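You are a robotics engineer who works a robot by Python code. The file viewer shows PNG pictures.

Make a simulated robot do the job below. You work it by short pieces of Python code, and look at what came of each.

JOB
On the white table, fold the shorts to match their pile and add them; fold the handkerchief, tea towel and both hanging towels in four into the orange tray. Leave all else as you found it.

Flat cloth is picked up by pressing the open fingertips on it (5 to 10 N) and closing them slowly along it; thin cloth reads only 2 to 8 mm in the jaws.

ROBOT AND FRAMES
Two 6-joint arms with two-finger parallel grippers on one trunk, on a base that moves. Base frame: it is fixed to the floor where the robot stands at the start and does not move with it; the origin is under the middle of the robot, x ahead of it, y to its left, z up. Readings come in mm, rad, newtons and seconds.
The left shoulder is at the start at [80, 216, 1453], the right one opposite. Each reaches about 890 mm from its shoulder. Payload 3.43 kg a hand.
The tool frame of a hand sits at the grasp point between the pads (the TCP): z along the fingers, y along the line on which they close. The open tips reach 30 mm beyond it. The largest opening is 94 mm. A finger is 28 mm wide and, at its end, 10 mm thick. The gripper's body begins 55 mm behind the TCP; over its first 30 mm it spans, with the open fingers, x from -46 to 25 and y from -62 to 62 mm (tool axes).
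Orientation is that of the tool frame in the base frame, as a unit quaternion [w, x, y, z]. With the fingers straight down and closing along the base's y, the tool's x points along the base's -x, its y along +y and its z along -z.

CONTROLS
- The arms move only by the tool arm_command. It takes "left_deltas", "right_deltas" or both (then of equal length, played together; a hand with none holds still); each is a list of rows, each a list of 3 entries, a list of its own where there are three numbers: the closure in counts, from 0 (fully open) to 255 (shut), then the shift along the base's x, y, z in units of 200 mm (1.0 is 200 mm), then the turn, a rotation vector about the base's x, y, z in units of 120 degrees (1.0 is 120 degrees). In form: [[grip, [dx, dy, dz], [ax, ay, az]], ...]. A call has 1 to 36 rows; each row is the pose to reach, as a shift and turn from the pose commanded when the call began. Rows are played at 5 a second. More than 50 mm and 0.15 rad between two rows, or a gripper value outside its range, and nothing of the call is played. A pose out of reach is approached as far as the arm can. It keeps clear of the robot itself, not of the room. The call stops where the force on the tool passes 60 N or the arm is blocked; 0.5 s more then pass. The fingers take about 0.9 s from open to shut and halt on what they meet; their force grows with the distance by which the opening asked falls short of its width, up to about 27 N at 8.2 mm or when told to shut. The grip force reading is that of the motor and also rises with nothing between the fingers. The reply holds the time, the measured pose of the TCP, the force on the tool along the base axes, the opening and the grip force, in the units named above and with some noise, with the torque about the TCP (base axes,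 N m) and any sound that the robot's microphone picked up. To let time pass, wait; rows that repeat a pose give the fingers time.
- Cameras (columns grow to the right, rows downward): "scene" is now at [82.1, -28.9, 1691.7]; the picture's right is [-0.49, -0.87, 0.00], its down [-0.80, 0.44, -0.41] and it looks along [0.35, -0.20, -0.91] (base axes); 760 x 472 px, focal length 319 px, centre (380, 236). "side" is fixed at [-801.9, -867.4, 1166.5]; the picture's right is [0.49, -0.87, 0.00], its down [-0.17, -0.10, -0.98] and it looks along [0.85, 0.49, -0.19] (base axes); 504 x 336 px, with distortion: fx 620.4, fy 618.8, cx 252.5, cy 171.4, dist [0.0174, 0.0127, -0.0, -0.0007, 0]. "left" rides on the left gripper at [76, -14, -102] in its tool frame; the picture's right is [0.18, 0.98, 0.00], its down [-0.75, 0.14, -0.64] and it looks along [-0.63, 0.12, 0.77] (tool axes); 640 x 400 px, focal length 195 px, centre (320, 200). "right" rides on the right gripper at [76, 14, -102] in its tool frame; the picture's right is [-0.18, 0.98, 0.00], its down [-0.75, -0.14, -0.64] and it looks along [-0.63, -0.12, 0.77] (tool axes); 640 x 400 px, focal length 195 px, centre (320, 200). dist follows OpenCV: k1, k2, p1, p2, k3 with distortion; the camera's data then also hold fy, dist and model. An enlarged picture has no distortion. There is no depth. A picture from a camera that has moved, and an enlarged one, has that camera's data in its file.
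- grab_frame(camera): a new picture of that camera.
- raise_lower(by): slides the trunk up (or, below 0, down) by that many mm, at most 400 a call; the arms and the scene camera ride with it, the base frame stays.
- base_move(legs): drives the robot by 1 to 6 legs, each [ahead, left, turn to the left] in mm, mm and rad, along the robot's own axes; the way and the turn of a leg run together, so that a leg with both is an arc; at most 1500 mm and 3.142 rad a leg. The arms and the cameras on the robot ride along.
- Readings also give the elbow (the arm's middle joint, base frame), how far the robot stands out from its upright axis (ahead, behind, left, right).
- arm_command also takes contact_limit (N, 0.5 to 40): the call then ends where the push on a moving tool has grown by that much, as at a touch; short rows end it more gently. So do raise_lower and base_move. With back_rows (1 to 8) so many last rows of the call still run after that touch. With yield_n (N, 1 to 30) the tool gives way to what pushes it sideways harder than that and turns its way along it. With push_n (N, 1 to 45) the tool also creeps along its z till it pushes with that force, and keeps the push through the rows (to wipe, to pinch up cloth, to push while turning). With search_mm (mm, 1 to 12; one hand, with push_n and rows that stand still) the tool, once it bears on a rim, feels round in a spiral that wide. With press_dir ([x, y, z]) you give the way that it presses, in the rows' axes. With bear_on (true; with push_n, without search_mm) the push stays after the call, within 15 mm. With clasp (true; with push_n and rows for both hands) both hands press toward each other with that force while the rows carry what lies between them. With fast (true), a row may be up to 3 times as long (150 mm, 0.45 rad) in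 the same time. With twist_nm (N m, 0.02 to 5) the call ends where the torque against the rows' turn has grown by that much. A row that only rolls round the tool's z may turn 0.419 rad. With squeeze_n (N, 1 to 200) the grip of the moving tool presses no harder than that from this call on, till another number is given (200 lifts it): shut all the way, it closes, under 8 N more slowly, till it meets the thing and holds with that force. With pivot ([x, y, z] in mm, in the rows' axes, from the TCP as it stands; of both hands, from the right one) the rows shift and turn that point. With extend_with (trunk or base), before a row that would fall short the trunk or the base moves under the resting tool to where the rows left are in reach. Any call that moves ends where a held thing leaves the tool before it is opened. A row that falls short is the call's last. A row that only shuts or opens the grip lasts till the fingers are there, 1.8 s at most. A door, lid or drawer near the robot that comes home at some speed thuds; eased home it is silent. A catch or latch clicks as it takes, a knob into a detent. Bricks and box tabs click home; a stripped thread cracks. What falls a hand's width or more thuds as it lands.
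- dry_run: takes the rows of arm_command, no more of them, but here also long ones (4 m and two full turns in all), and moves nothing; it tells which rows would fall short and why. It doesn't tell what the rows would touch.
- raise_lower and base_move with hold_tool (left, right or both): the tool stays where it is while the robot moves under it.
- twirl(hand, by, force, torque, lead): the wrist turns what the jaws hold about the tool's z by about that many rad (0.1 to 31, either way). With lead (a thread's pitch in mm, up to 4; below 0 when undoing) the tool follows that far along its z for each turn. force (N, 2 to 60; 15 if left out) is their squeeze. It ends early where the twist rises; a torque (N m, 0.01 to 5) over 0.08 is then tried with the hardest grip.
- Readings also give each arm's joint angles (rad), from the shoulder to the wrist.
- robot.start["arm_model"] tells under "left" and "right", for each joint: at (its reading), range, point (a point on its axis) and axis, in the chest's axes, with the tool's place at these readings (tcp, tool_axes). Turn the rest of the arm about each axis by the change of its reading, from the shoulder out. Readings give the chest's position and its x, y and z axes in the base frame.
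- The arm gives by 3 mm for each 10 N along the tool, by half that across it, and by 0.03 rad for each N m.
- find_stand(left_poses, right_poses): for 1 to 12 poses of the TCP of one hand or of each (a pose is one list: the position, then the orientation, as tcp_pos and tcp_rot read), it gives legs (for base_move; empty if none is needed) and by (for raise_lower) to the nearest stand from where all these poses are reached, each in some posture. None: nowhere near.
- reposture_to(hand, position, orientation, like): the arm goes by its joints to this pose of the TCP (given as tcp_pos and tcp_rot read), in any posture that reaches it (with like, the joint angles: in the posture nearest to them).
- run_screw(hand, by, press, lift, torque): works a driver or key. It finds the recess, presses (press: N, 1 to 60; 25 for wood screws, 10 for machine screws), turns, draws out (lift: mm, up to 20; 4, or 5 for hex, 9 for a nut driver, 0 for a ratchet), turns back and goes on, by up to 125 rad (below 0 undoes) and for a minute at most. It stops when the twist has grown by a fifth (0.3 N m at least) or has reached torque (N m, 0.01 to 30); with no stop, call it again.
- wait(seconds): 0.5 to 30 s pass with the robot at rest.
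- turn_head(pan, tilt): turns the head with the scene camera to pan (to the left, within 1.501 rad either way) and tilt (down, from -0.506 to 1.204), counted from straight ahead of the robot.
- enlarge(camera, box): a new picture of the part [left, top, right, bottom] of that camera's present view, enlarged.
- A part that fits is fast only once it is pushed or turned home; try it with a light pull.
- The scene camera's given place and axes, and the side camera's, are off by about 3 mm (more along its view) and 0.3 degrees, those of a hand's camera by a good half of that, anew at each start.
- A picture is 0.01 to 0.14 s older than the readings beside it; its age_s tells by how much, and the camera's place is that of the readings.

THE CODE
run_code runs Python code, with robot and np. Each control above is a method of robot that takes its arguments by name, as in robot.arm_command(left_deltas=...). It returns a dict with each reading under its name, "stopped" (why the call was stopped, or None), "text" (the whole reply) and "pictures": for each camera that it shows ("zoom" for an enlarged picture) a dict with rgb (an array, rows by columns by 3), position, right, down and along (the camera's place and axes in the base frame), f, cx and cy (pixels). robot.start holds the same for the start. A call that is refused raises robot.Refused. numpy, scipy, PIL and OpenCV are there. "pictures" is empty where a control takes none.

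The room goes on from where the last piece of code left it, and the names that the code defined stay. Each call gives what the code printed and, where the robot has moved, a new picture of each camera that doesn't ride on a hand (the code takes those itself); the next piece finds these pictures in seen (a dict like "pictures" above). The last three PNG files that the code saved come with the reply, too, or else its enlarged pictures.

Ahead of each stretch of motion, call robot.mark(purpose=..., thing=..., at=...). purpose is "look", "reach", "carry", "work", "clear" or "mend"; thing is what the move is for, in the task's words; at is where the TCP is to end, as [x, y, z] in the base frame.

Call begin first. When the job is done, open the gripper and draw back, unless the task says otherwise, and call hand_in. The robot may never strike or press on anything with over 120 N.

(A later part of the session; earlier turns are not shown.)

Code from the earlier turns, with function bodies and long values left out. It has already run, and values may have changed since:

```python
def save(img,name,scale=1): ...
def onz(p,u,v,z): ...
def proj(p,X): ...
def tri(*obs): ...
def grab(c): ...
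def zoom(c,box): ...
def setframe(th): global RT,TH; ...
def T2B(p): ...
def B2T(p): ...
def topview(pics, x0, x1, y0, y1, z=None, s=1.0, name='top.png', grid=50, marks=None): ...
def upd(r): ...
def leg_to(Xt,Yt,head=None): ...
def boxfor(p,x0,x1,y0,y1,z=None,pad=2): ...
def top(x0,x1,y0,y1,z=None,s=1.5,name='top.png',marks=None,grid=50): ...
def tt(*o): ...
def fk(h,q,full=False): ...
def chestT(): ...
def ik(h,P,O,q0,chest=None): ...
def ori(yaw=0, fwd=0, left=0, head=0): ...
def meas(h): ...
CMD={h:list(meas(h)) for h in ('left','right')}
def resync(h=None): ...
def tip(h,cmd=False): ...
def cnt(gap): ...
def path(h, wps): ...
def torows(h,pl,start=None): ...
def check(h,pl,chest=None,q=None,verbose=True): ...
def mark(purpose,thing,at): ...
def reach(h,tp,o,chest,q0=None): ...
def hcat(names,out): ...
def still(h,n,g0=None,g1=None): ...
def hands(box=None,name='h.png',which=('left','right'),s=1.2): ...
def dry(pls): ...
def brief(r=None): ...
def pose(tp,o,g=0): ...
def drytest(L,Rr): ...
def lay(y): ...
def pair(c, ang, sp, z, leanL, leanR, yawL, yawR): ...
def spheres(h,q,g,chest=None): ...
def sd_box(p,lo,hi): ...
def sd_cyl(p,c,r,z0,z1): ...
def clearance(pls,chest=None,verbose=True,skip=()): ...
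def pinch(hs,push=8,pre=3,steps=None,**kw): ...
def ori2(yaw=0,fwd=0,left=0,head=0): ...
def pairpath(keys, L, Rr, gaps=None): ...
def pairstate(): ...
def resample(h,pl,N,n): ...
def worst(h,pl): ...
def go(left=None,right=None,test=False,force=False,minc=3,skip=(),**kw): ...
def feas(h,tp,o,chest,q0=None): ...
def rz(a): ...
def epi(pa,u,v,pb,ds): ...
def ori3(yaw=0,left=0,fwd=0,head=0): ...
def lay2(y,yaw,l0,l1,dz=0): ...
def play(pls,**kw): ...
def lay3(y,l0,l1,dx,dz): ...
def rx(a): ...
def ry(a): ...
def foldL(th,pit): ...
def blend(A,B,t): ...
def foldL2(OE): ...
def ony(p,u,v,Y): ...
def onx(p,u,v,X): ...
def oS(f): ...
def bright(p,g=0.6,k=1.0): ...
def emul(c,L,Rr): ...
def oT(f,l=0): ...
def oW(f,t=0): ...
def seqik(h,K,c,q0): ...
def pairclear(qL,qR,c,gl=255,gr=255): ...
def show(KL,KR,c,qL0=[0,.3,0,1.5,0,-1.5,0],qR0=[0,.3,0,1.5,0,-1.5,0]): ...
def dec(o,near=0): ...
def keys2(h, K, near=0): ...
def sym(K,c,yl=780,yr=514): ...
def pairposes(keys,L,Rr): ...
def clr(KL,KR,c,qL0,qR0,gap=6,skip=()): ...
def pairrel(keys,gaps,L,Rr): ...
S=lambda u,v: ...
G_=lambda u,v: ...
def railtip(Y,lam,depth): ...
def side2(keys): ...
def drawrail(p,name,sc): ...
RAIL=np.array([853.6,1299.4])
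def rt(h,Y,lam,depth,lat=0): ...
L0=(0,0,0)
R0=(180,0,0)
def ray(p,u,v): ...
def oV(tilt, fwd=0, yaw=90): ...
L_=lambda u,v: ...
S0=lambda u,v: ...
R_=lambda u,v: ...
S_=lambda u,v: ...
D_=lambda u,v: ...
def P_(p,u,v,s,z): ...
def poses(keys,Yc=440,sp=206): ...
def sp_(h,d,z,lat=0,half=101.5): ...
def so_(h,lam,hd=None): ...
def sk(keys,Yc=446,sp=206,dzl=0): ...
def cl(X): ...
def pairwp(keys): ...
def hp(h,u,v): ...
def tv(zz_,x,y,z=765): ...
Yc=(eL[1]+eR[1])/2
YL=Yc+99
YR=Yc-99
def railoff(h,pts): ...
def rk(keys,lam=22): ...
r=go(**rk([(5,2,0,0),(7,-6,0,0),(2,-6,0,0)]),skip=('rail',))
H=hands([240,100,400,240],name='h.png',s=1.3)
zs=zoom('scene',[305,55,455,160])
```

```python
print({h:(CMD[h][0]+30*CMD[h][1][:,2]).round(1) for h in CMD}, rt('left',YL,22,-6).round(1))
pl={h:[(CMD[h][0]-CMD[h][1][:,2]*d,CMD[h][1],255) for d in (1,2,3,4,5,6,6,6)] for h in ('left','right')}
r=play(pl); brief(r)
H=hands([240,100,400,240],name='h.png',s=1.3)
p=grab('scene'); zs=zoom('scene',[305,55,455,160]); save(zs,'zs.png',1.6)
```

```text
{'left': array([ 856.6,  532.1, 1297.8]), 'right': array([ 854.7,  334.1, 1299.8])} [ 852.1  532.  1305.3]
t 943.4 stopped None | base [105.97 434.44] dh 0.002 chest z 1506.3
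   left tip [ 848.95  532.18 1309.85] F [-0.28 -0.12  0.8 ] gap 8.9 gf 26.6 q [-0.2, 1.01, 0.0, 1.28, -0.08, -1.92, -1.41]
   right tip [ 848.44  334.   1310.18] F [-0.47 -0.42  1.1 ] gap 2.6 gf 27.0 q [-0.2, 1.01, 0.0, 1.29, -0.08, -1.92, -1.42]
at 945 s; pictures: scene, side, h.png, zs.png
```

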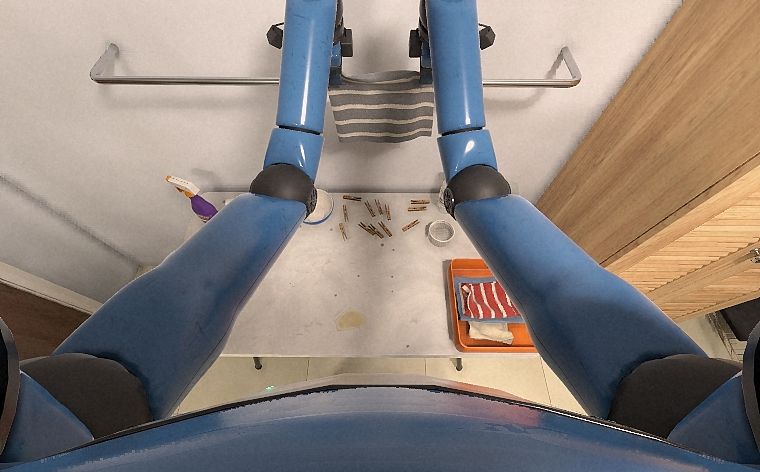

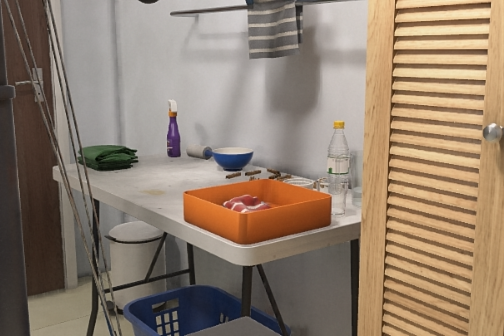

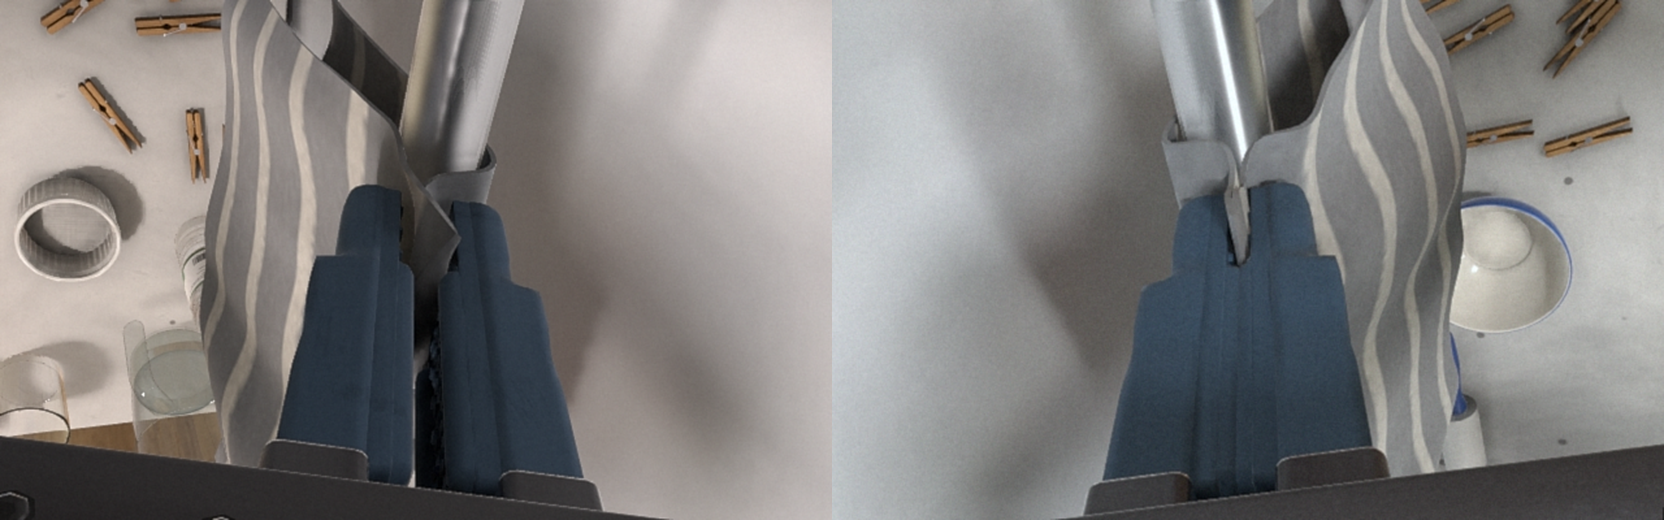

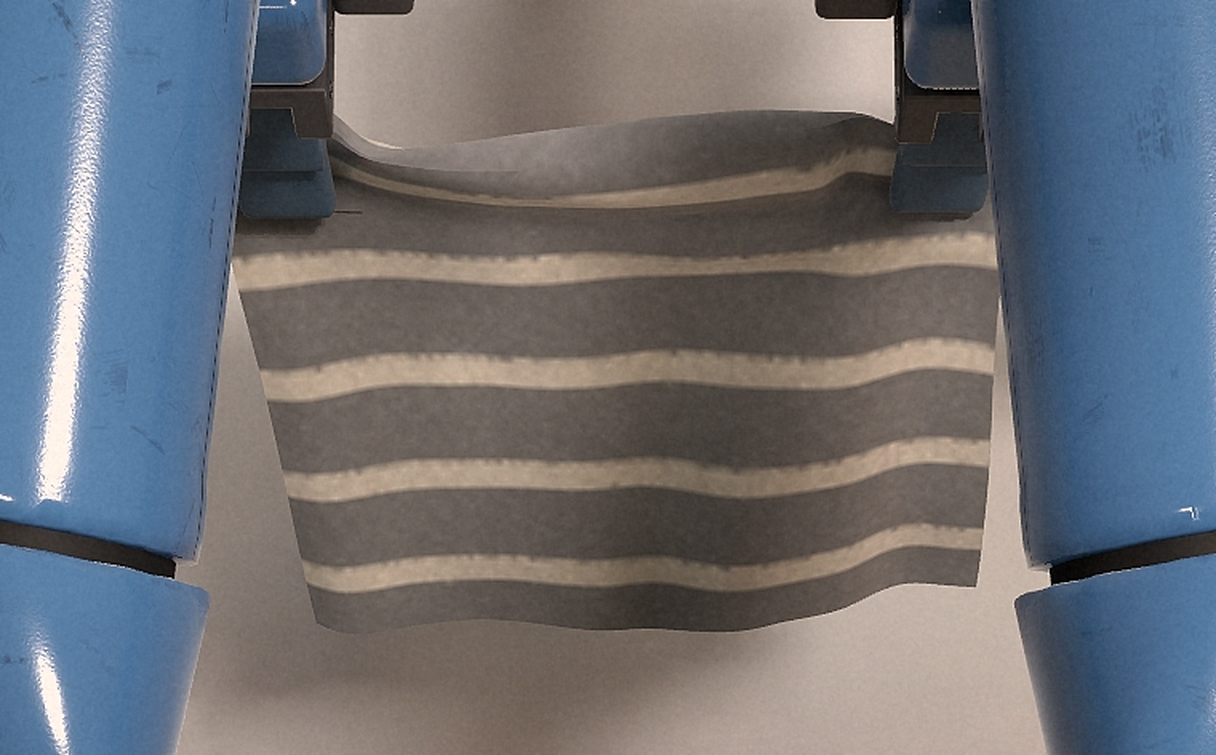

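```python
mark('carry','grey towel: draw it off the rail',[645,532,1140])
K=side2([(3,836,Yc,1332,198,30,None),(4,780,Yc,1345,198,43,None)])
r=go(**K,skip=('rail',))
if r and r['left_finger_gap']>1.5 and r['right_finger_gap']>1.5:
    H=hands([130,50,510,290],name='h.png',s=1.3)
    sd=zoom('side',[200,0,330,90]); save(sd,'sd.png',1.8)
```

```text
left rows 7 step 20 mm 0.057 rad, joint step 0.11 bad [] q end [-0.26, 0.72, 0.0, 1.92, -0.19, -1.9, -1.44]
right rows 7 step 20 mm 0.057 rad, joint step 0.11 bad [] q end [-0.26, 0.71, 0.0, 1.92, -0.18, -1.9, -1.44]
clearance (mm,row,part) {'arms': (104, 6, 3, 3)}
t 946.9 stopped None | base [105.84 434.49] dh 0.002 chest z 1506.3
   left tip [ 780.    532.48 1345.53] F [ 0.38 -0.38 -0.1 ] gap 9.1 gf 27.1 q [-0.27, 0.72, 0.0, 1.92, -0.2, -1.9, -1.44]
   right tip [ 780.23  333.73 1345.08] F [-0.93  0.91 -0.8 ] gap 2.6 gf 26.8 q [-0.26, 0.72, 0.0, 1.92, -0.19, -1.9, -1.44]
at 948 s; pictures: scene, side, h.png, sd.png
```

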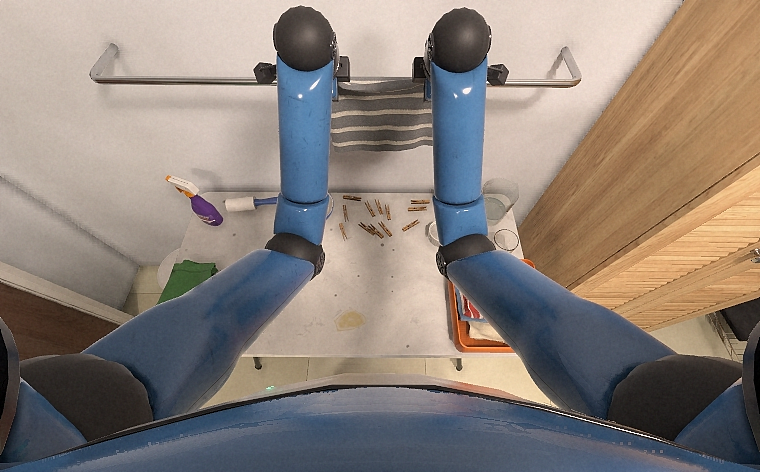

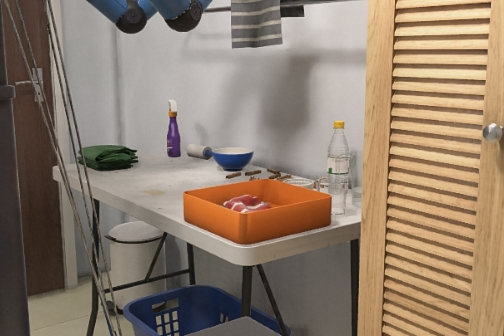

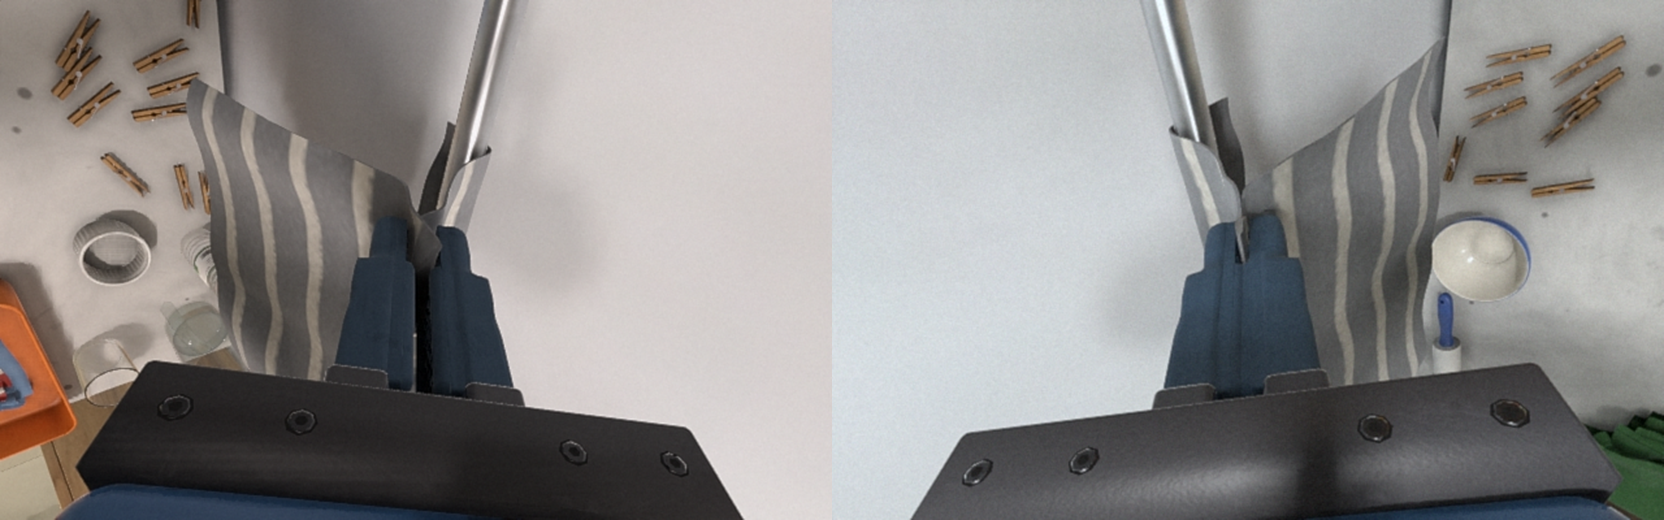

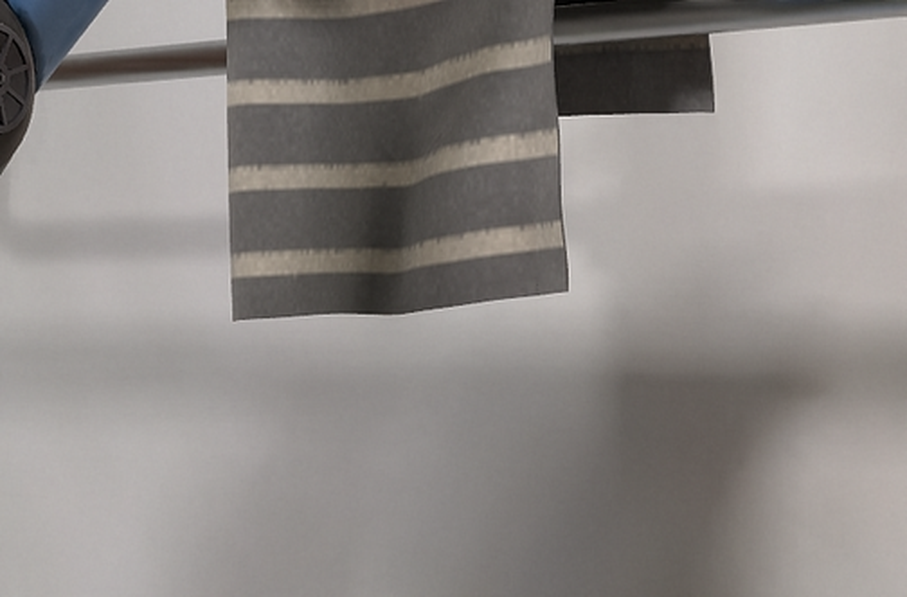

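```python
K=side2([(4,700,Yc,1315,198,54,None),(3,660,Yc,1250,198,53,None),(4,648,Yc,1140,198,40,None),(3,655,Yc-3,1075,198,37,None)])
r=go(**K,skip=('rail',))
if r:
    r=upd(robot.raise_lower(by=-112)); resync(); brief(r)
    H=hands([130,50,510,290],name='h.png',s=1.3)
    sd=zoom('side',[180,90,290,190]); save(sd,'sd.png',1.8)
    p=grab('scene'); zs=zoom('scene',[300,180,460,290]); save(zs,'zs.png',1.4)
```

```text
left rows 14 step 28 mm 0.057 rad, joint step 0.11 bad [] q end [-0.35, 0.05, 0.0, 2.01, -0.21, -1.45, -1.26]
right rows 14 step 28 mm 0.057 rad, joint step 0.11 bad [] q end [-0.33, 0.04, 0.0, 2.02, -0.2, -1.44, -1.28]
clearance (mm,row,part) {'arms': (104, 13, 3, 3)}
t 953.3 stopped None | base [105.84 434.49] dh 0.002 chest z 1506.3
   left tip [ 654.54  528.8  1074.63] F [0.87 0.26 1.1 ] gap 9.1 gf 26.5 q [-0.35, 0.04, 0.0, 2.01, -0.2, -1.44, -1.26]
   right tip [ 654.94  331.14 1074.64] F [1.04 0.88 1.1 ] gap 2.6 gf 26.5 q [-0.33, 0.04, 0.0, 2.02, -0.2, -1.44, -1.28]
t 955.2 stopped None | base [105.84 434.49] dh 0.002 chest z 1393.6
   left tip [655.29 528.94 964.05] F [ 0.89 -0.05  0.1 ] gap 9.1 gf 26.9 q [-0.35, 0.05, 0.0, 2.02, -0.2, -1.45, -1.26]
   right tip [654.51 331.39 963.74] F [ 0.8  -1.62 -1.8 ] gap 2.6 gf 27.3 q [-0.33, 0.04, 0.0, 2.03, -0.2, -1.44, -1.28]
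at 955 s; pictures: scene, side, h.png, sd.png, zs.png
```

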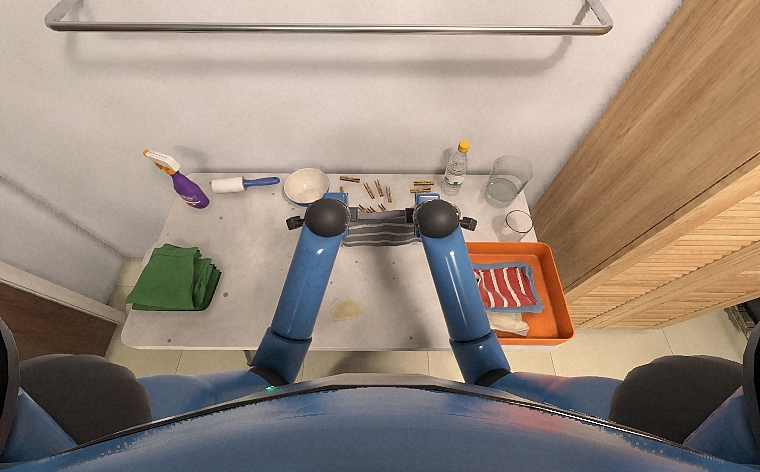

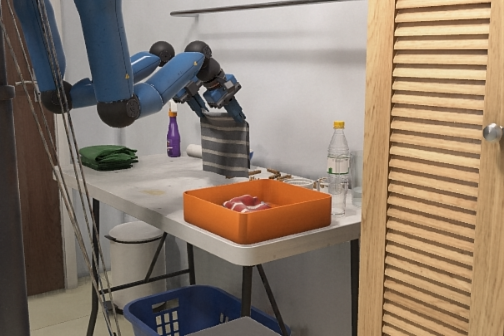

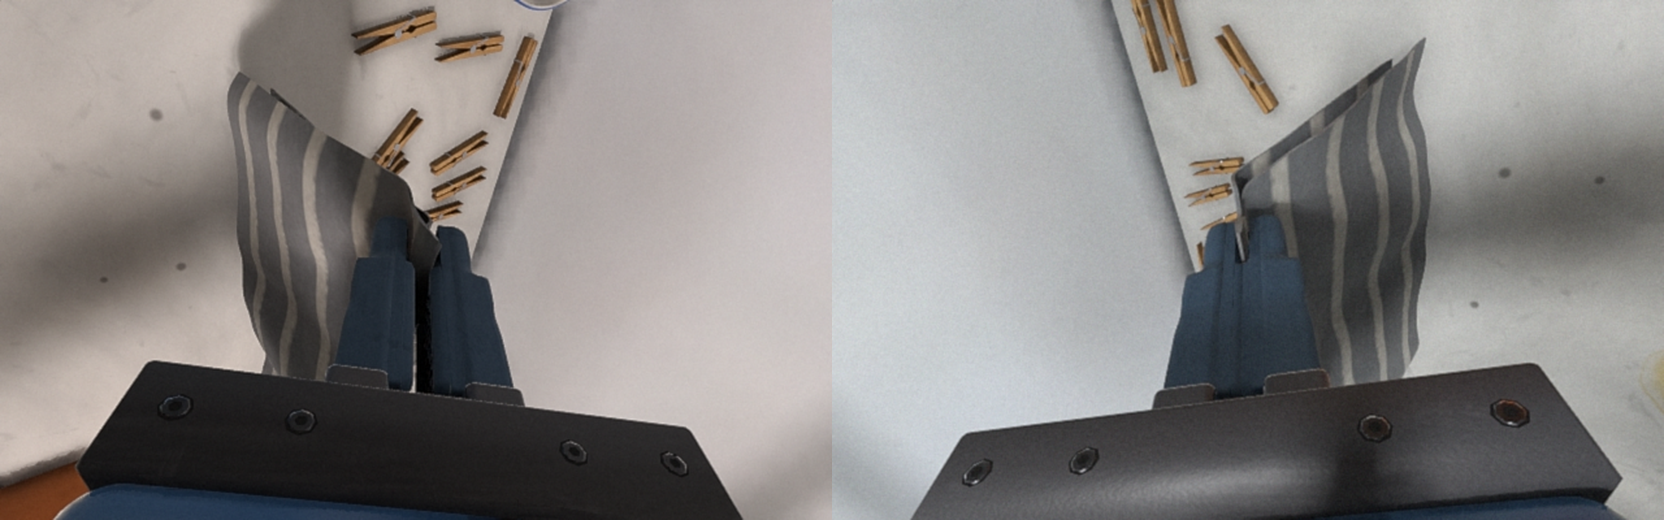

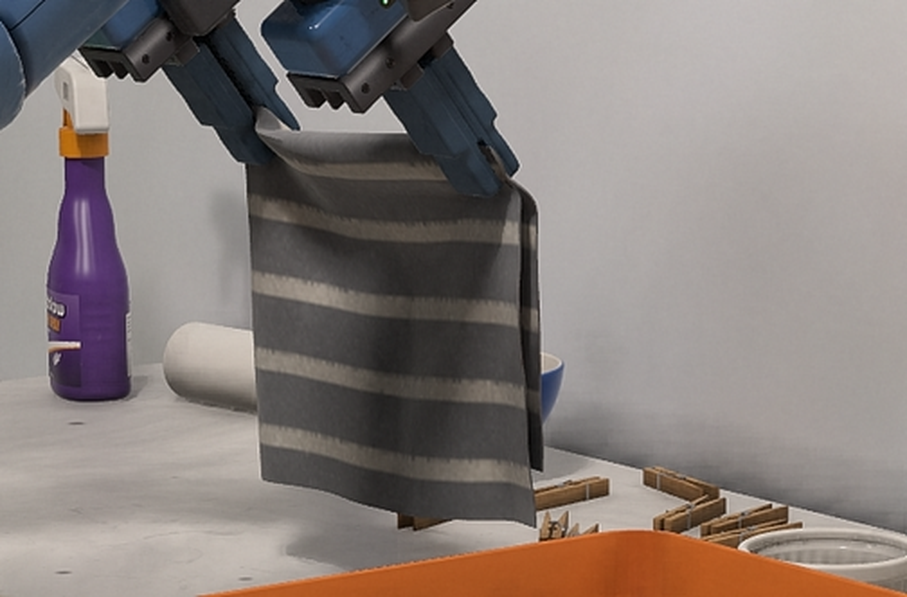

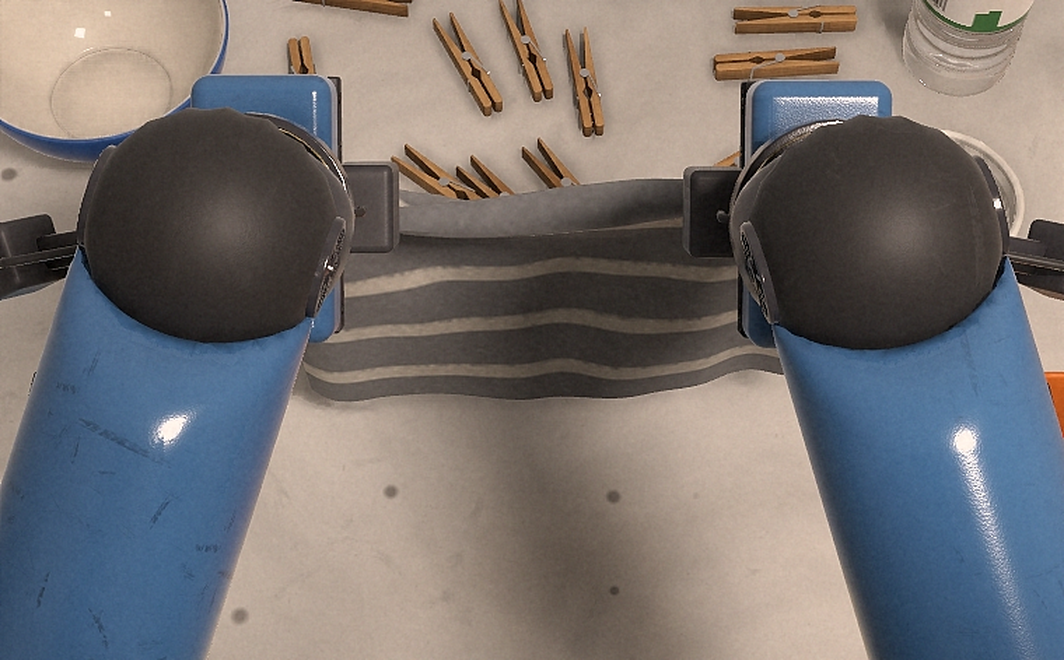

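```python
print('L near',tt(hp('left',240,71),(sd,262/1.8,480/1.8)))
print('R near',tt(hp('right',1424,38),(sd,535/1.8,527/1.8)))
print('R far',tt(hp('right',1392,60),(sd,543/1.8,471/1.8)))
print('L near2',tt(hp('left',240,71),(zs,303/1.4,372/1.4)))
```

```text
L near (array([659.24, 543.  , 782.04]), [0.2, 0.2])
R near (array([657.79, 298.3 , 796.78]), [1.8, 1.8])
R far (array([664.47, 301.77, 823.01]), [2.5, 2.5])
L near2 (array([651.94, 548.07, 807.64]), [1.4, 1.4])
at 955 s; pictures: none, as the robot has not moved
```

```python
mark('work','grey towel: lay it down halved',[493,561,761])
keys=[(4,662,424,925,80,198,37,0,0,None),(2,652,427,909,79,198,38,0,0,None),(2,626,432,895,78,198,39,0,0,None),(2,598,438,880,78,198,40,0,0,None),(3,552,447,848,78,198,42,0,0,None),(3,506,457,799,79,198,43,0,0,None),(3,474,464,761,79.5,198,43,0,0,None)]
KL,KR=pairwp(keys)
dzs=[9,9,9,8,6,3,0]
KL=[(n,p+[0,0,d/2],o,g) for (n,p,o,g),d in zip(KL,dzs)]; KR=[(n,p-[0,0,d/2],o,g) for (n,p,o,g),d in zip(KR,dzs)]
r=go(left=KL,right=KR)
zz=top(400,720,270,620,s=2.2,name='top.png')
H=hands([130,50,510,290],name='h.png',s=1.3)
```

```text
left rows 19 step 25 mm 0.044 rad, joint step 0.08 bad [] q end [-0.38, -0.47, 0.0, 1.77, -0.24, -0.57, -1.22]
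right rows 19 step 23 mm 0.044 rad, joint step 0.09 bad [] q end [-0.99, -0.35, 0.0, 1.69, -0.77, -1.14, -0.13]
clearance (mm,row,part) {'arms': (104, 18, 3, 3)}
t 959.7 stopped None | base [105.84 434.49] dh 0.002 chest z 1393.7
   left tip [491.11 561.22 760.22] F [3.23 0.84 0.4 ] gap 9.1 gf 26.5 q [-0.38, -0.48, 0.0, 1.77, -0.26, -0.57, -1.21]
   right tip [455.8  366.08 760.12] F [ 2.8  -0.43 -0.2 ] gap 2.6 gf 26.7 q [-0.98, -0.35, 0.0, 1.7, -0.76, -1.13, -0.14]
at 960 s; pictures: scene, side, top.png, h.png
```

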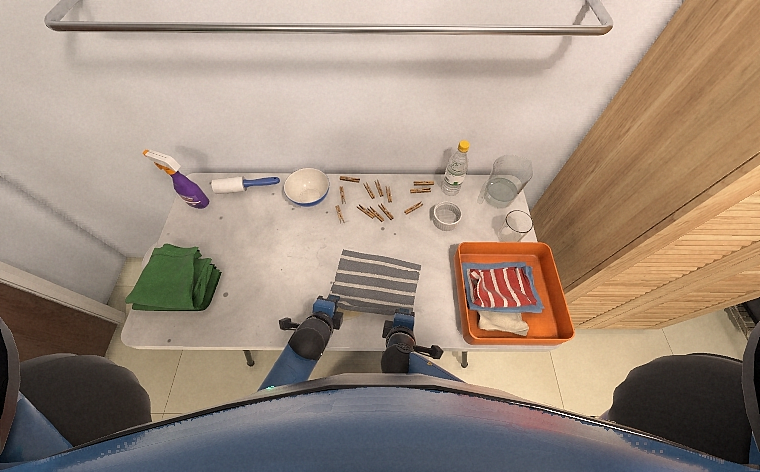

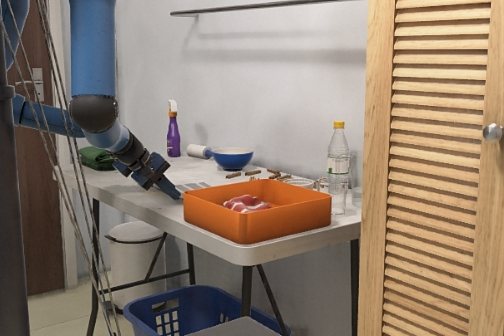

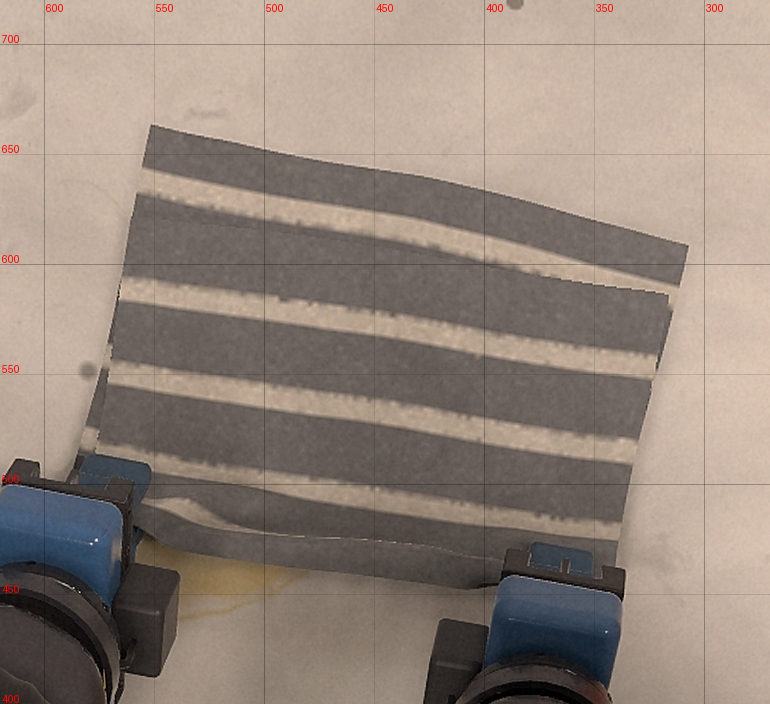

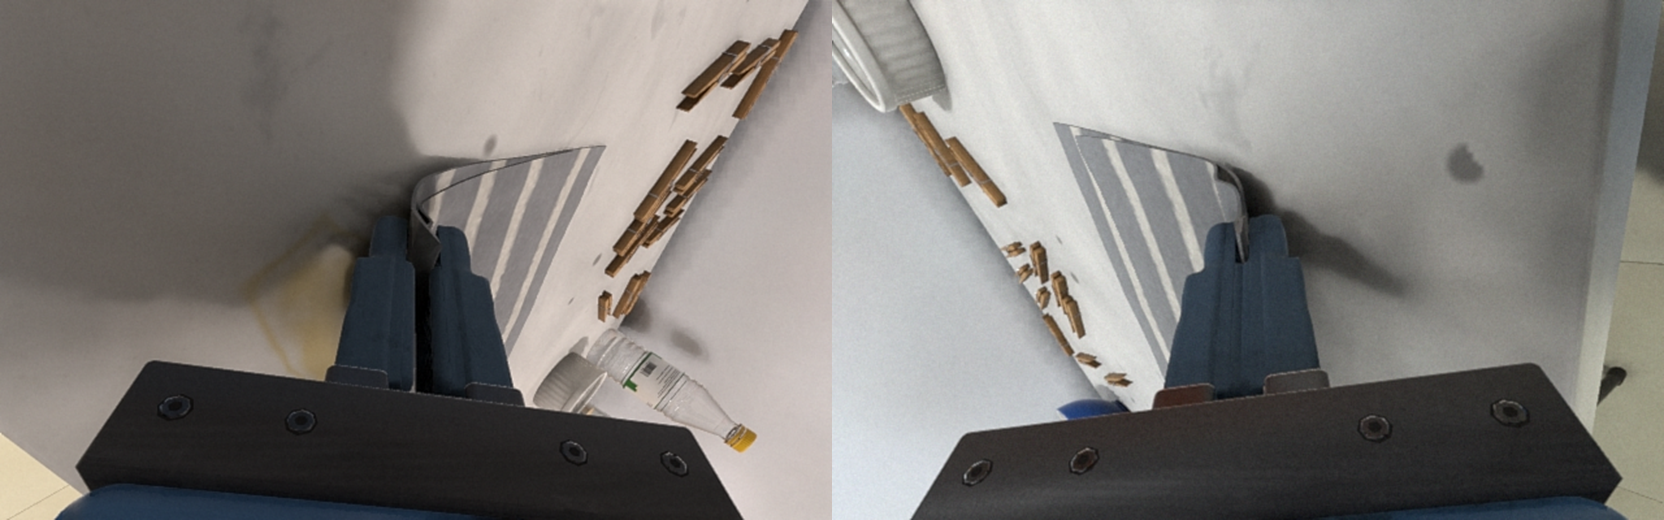

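```python
mark('clear','grey towel: let go of the fold',[448,571,785])
def cl(X): return 464+(474-X)*0.2
ps=pairstate()
keys=[ps+[43],(2,471,cl(471),759,79.5,198,39),(2,464,cl(464),757,79.5,198,30),(2,450,cl(450),755,79.5,198,18),(2,433,cl(433),757,79.5,198,6),(2,432,cl(432),790,79.5,198,0)]
pp=pairrel(keys,[17,19,22,22,22],L0,R0)
r=go(left=pp['left'][:3],right=pp['right'][:3])
if r and min(r['left_finger_gap'],r['right_finger_gap'])>12:
    r=go(left=pp['left'][3:],right=pp['right'][3:])
zz=top(400,720,270,620,s=2.2,name='top.png')
H=hands([60,20,580,345],name='h.png',s=1.3)
```

```text
left rows 3 step 1 mm 0.068 rad, joint step 0.10 bad [] q end [-0.35, -0.44, 0.0, 1.81, -0.14, -0.77, -1.33]
right rows 3 step 1 mm 0.068 rad, joint step 0.09 bad [] q end [-0.91, -0.34, 0.0, 1.75, -0.59, -1.16, -0.3]
clearance (mm,row,part) {'arms': (104, 2, 3, 3)}
t 960.8 stopped None | base [105.84 434.49] dh 0.002 chest z 1393.7
   left tip [487.14 562.71 758.18] F [2.71 1.05 0.9 ] gap 18.0 gf 0.1 q [-0.35, -0.44, 0.0, 1.81, -0.14, -0.77, -1.33]
   right tip [450.39 368.49 758.77] F [ 2.67 -0.38 -2.2 ] gap 17.8 gf 0.0 q [-0.91, -0.34, 0.0, 1.74, -0.59, -1.17, -0.3]
left rows 7 step 22 mm 0.113 rad, joint step 0.14 bad [] q end [-0.29, -0.21, 0.0, 1.88, -0.0, -1.67, -1.46]
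right rows 7 step 22 mm 0.113 rad, joint step 0.11 bad [] q end [-0.59, -0.21, 0.0, 1.88, 0.0, -1.67, -0.8]
clearance (mm,row,part) {'arms': (104, 6, 3, 3)}
t 962.8 stopped None | base [105.84 434.49] dh 0.002 chest z 1393.7
   left tip [449.46 569.94 790.2 ] F [ 0.2  0.3 -3.6] gap 22.1 gf 0.0 q [-0.29, -0.21, 0.0, 1.88, 0.0, -1.67, -1.46]
   right tip [413.66 375.05 789.5 ] F [ 1.44 -0.58 -1.6 ] gap 21.6 gf 0.0 q [-0.59, -0.22, 0.0, 1.88, 0.0, -1.66, -0.79]
at 963 s; pictures: scene, side, top.png, h.png
```

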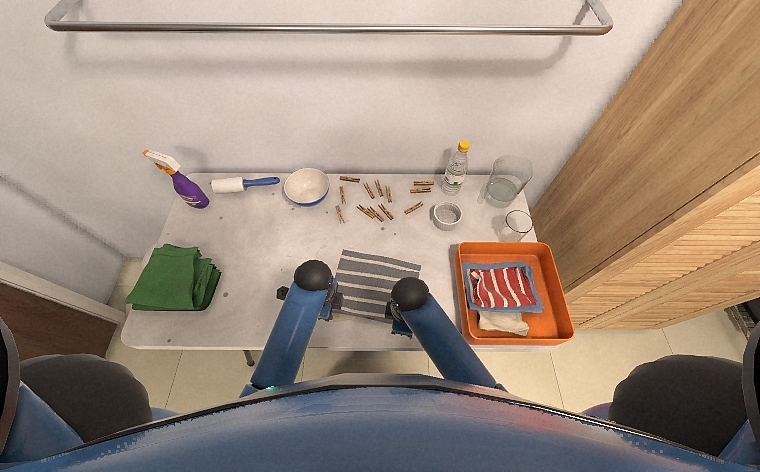

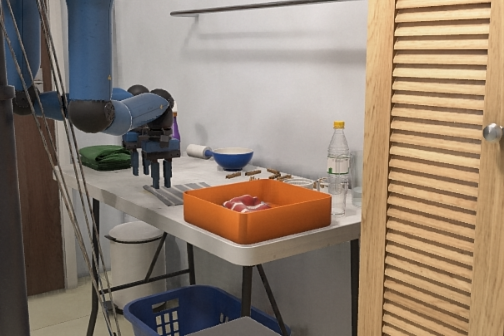

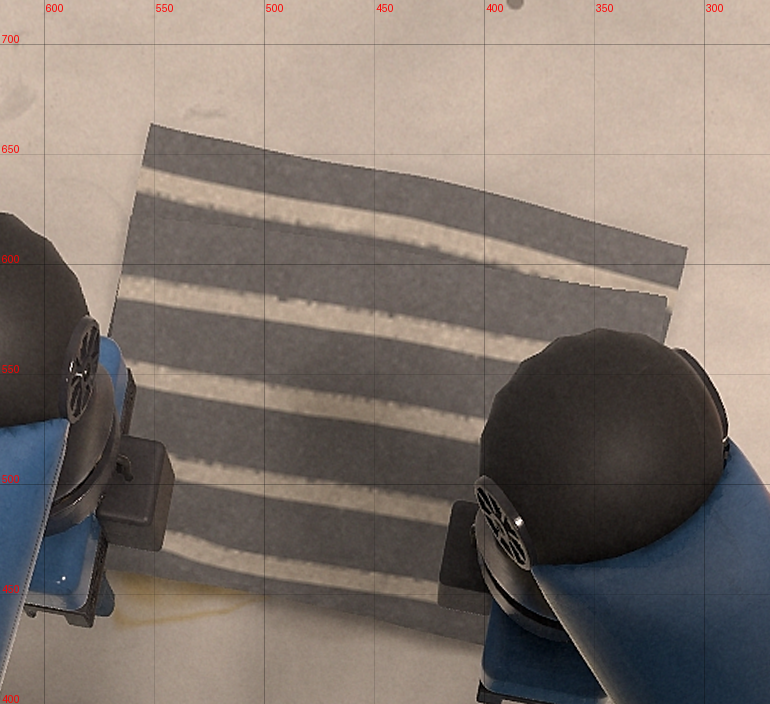

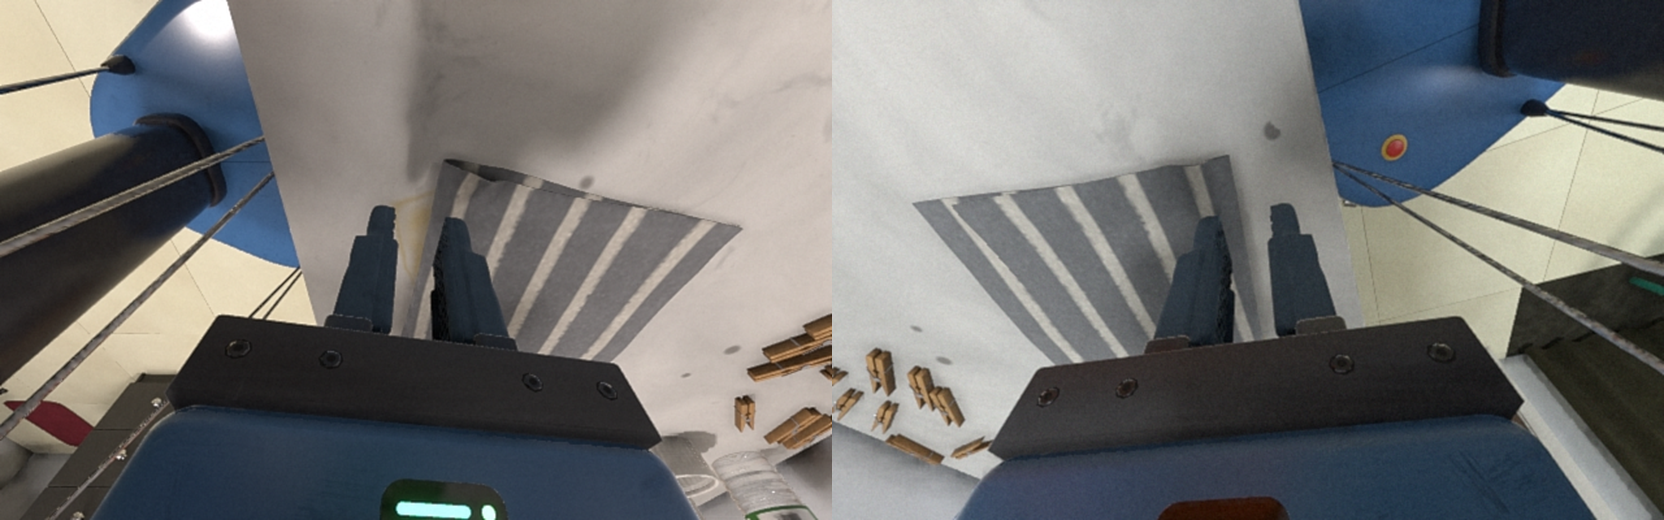

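```python
mark('work','grey towel: even out the top hem',[613,533,746])
o=ori2(-90,0,0,-12)
r=go(left=[(4,[560,546,785],o,20),(2,[592,538,762],o,20),(2,[594,537,746.3],o,20),(1,[594,537,746.3],o,20),(5,[613,533,746.3],o,20)])
zl=zoom('left',[205,100,445,260]); save(zl,'zl.png',1.5)
zz=top(400,720,270,620,s=2.2,name='top.png')
```

```text
left rows 14 step 34 mm 0.007 rad, joint step 0.11 bad [] q end [-0.27, 0.28, 0.0, 1.17, -0.0, -1.45, -1.51]
clearance (mm,row,part) {'arms': (103, 3, 3, 3)}
t 966.0 stopped None | base [105.84 434.49] dh 0.002 chest z 1393.7
   left tip [613.03 533.14 746.  ] F [-1.21  0.03 -0.1 ] gap 19.0 gf 0.1 q [-0.26, 0.28, 0.0, 1.18, -0.0, -1.45, -1.51]
   right tip [413.9  375.01 789.2 ] F [ 1.84 -0.74 -1.1 ] gap 21.6 gf 0.0 q [-0.59, -0.22, 0.0, 1.88, 0.0, -1.66, -0.79]
at 966 s; pictures: scene, side, zl.png, top.png
```

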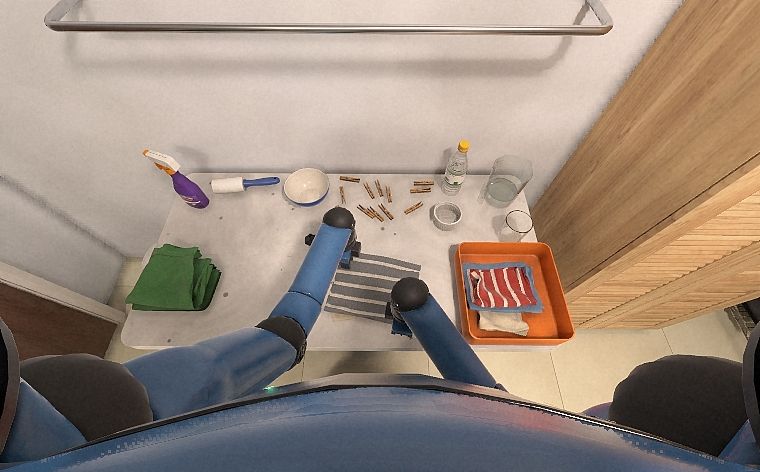

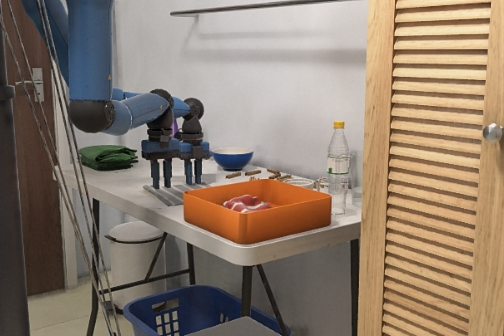

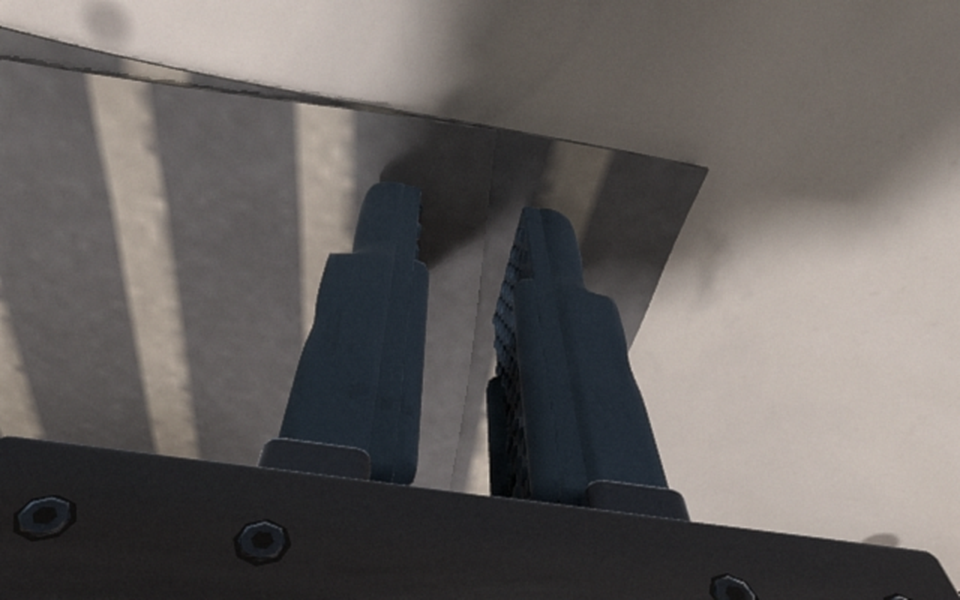

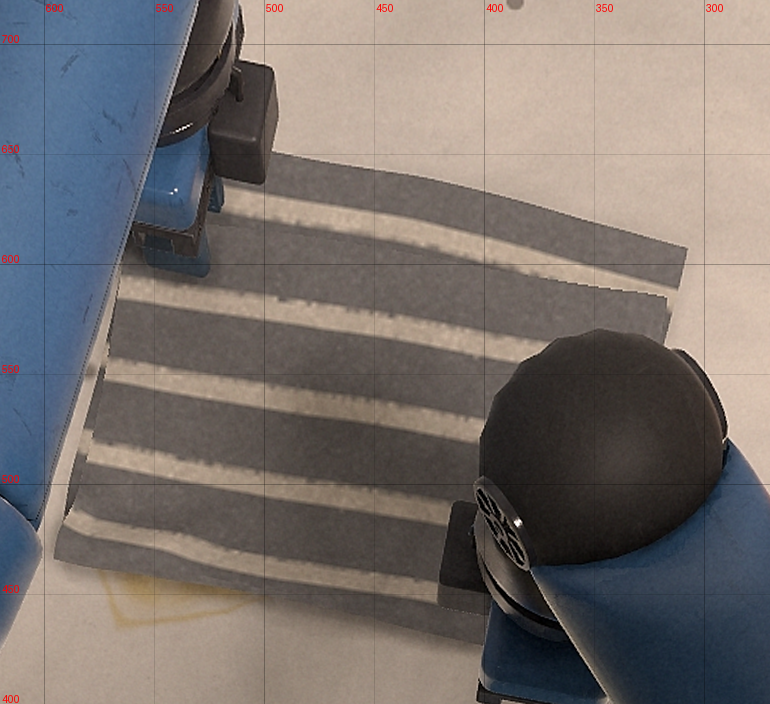

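```python
r=go(left=[(1,[613,533,743.7],o,None),(2,[613,533,743.7],o,None)])
r=go(left=[(4,[625,530.5,743.7],o,None)])
zl=zoom('left',[205,100,445,260]); save(zl,'zl.png',1.5)
zz=top(400,720,270,620,s=2.2,name='top.png')
```

```text
left rows 3 step 2 mm 0.004 rad, joint step 0.01 bad [] q end [-0.27, 0.28, 0.0, 1.16, -0.0, -1.44, -1.51]
clearance (mm,row,part) {'arms': (123, 2, 1, 2)}
t 966.6 stopped None | base [105.84 434.49] dh 0.002 chest z 1393.7
   left tip [613.3  533.03 743.9 ] F [-0.62  0.17 -0.3 ] gap 19.0 gf 0.0 q [-0.26, 0.28, 0.0, 1.17, -0.0, -1.44, -1.52]
   right tip [413.76 375.06 789.3 ] F [ 1.71 -0.68 -1.2 ] gap 21.6 gf 0.0 q [-0.59, -0.22, 0.0, 1.88, 0.0, -1.66, -0.79]
left rows 4 step 3 mm 0.001 rad, joint step 0.02 bad [] q end [-0.26, 0.32, 0.0, 1.1, -0.0, -1.42, -1.52]
clearance (mm,row,part) {'arms': (122, 0, 1, 2)}
t 967.8 stopped None | base [105.84 434.49] dh 0.002 chest z 1393.7
   left tip [624.8  530.03 743.4 ] F [-1.61  0.72  0.8 ] gap 19.0 gf 0.5 q [-0.26, 0.32, 0.0, 1.11, 0.0, -1.42, -1.52]
   right tip [413.86 375.1  789.2 ] F [ 1.67 -0.59 -1.3 ] gap 21.6 gf 0.1 q [-0.59, -0.22, 0.0, 1.88, 0.0, -1.66, -0.79]
at 968 s; pictures: scene, side, zl.png, top.png
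```

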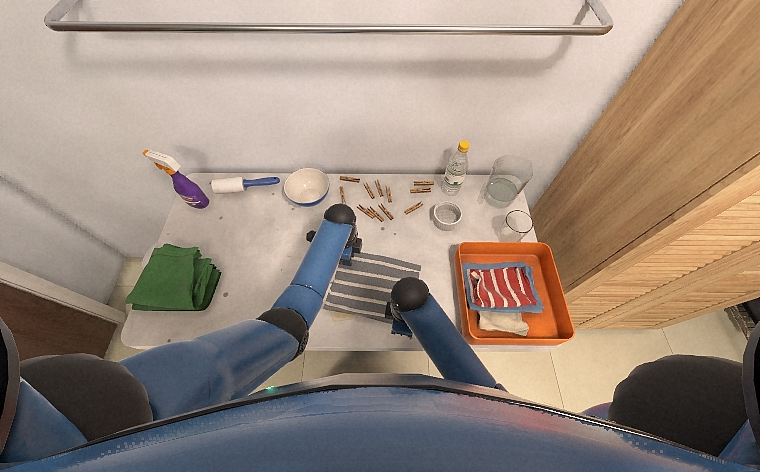

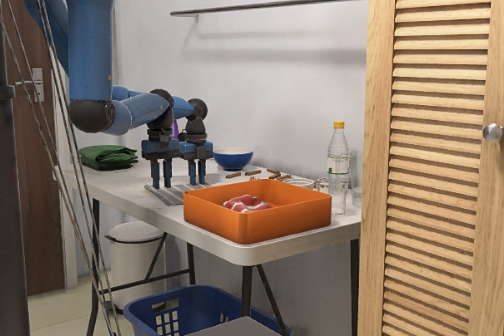

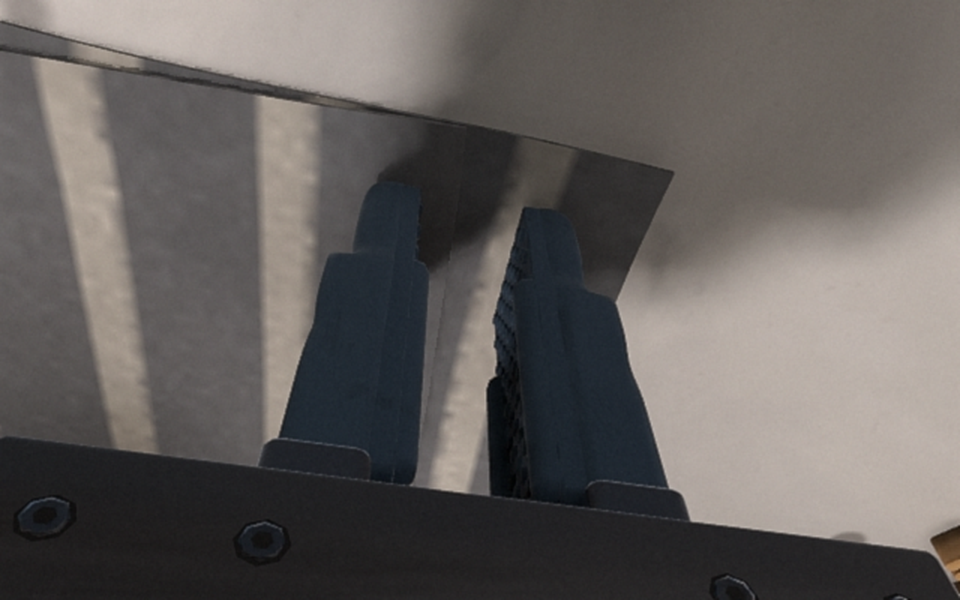

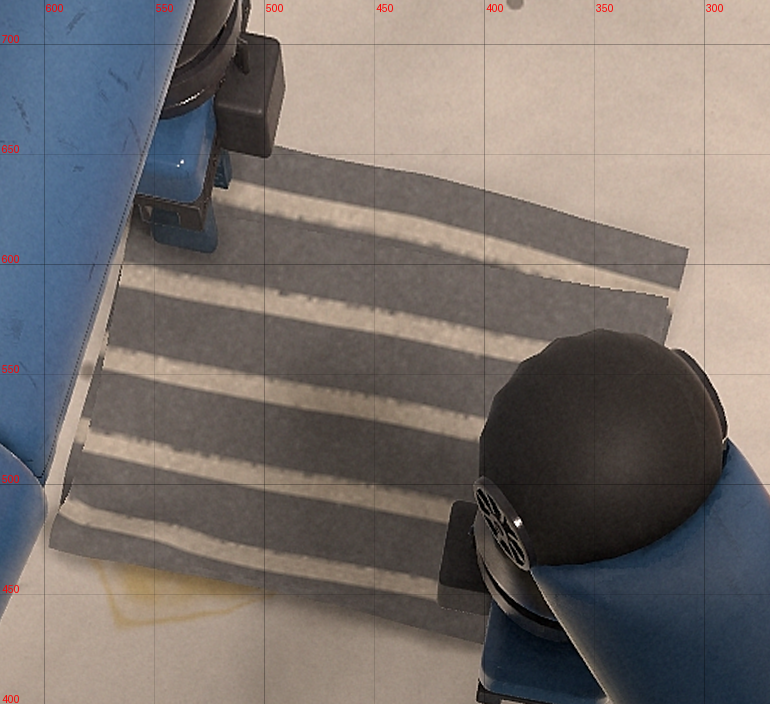

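```python
print('Rfold',P_(H['right'],1228-832,155,1.3,745))
mark('reach','grey towel: both ends of its lengthwise middle line',[626,433,743])
KL=[(2,[618,533,775],ori2(-90,0,0,-10),26),(4,[520,565,808],ori2(0,1,0,-78),45),(4,[470,520,812],ori2(0,2,0,-46),62),(5,[461,470,785],ori2(0,3,0,-12.5),70)]
KR=[(2,[425,366,800],ori2(180,0,0,-98),26),(4,[500,350,812],ori2(180,0,0,-75),45),(4,[585,380,812],ori2(180,0,0,-45),62),(5,[626,433.5,785],ori2(180,0,0,-12.5),70)]
r=go(left=KL,right=KR)
if r:
    H=hands(None,name='h.png',s=1.3)
    topview([H['left']],400,550,330,620,z=745,s=3,name='t1.png',grid=10)
    topview([H['right']],540,690,290,580,z=744,s=3,name='t2.png',grid=10)
```

```text
Rfold [416. 350. 745.]
left rows 15 step 34 mm 0.140 rad, joint step 0.20 bad [] q end [-0.59, -0.1, 0.0, 1.76, -0.02, -1.61, 0.37]
right rows 15 step 25 mm 0.131 rad, joint step 0.15 bad [] q end [-0.45, 0.41, 0.0, 1.1, 0.0, -1.51, -2.47]
clearance (mm,row,part) {'arms': (33, 14, 2, 1)}
t 971.3 stopped None | base [105.84 434.49] dh 0.002 chest z 1393.7
   left tip [461.05 470.19 784.84] F [ 1.23  0.42 -0.1 ] gap 68.9 gf 0.1 q [-0.59, -0.1, 0.0, 1.76, -0.02, -1.61, 0.37]
   right tip [626.48 433.97 784.8 ] F [-0.3  0.2 -0.4] gap 68.6 gf 0.0 q [-0.45, 0.41, 0.0, 1.1, -0.0, -1.51, -2.47]
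at 971 s; pictures: scene, side, h.png, t1.png, t2.png
```

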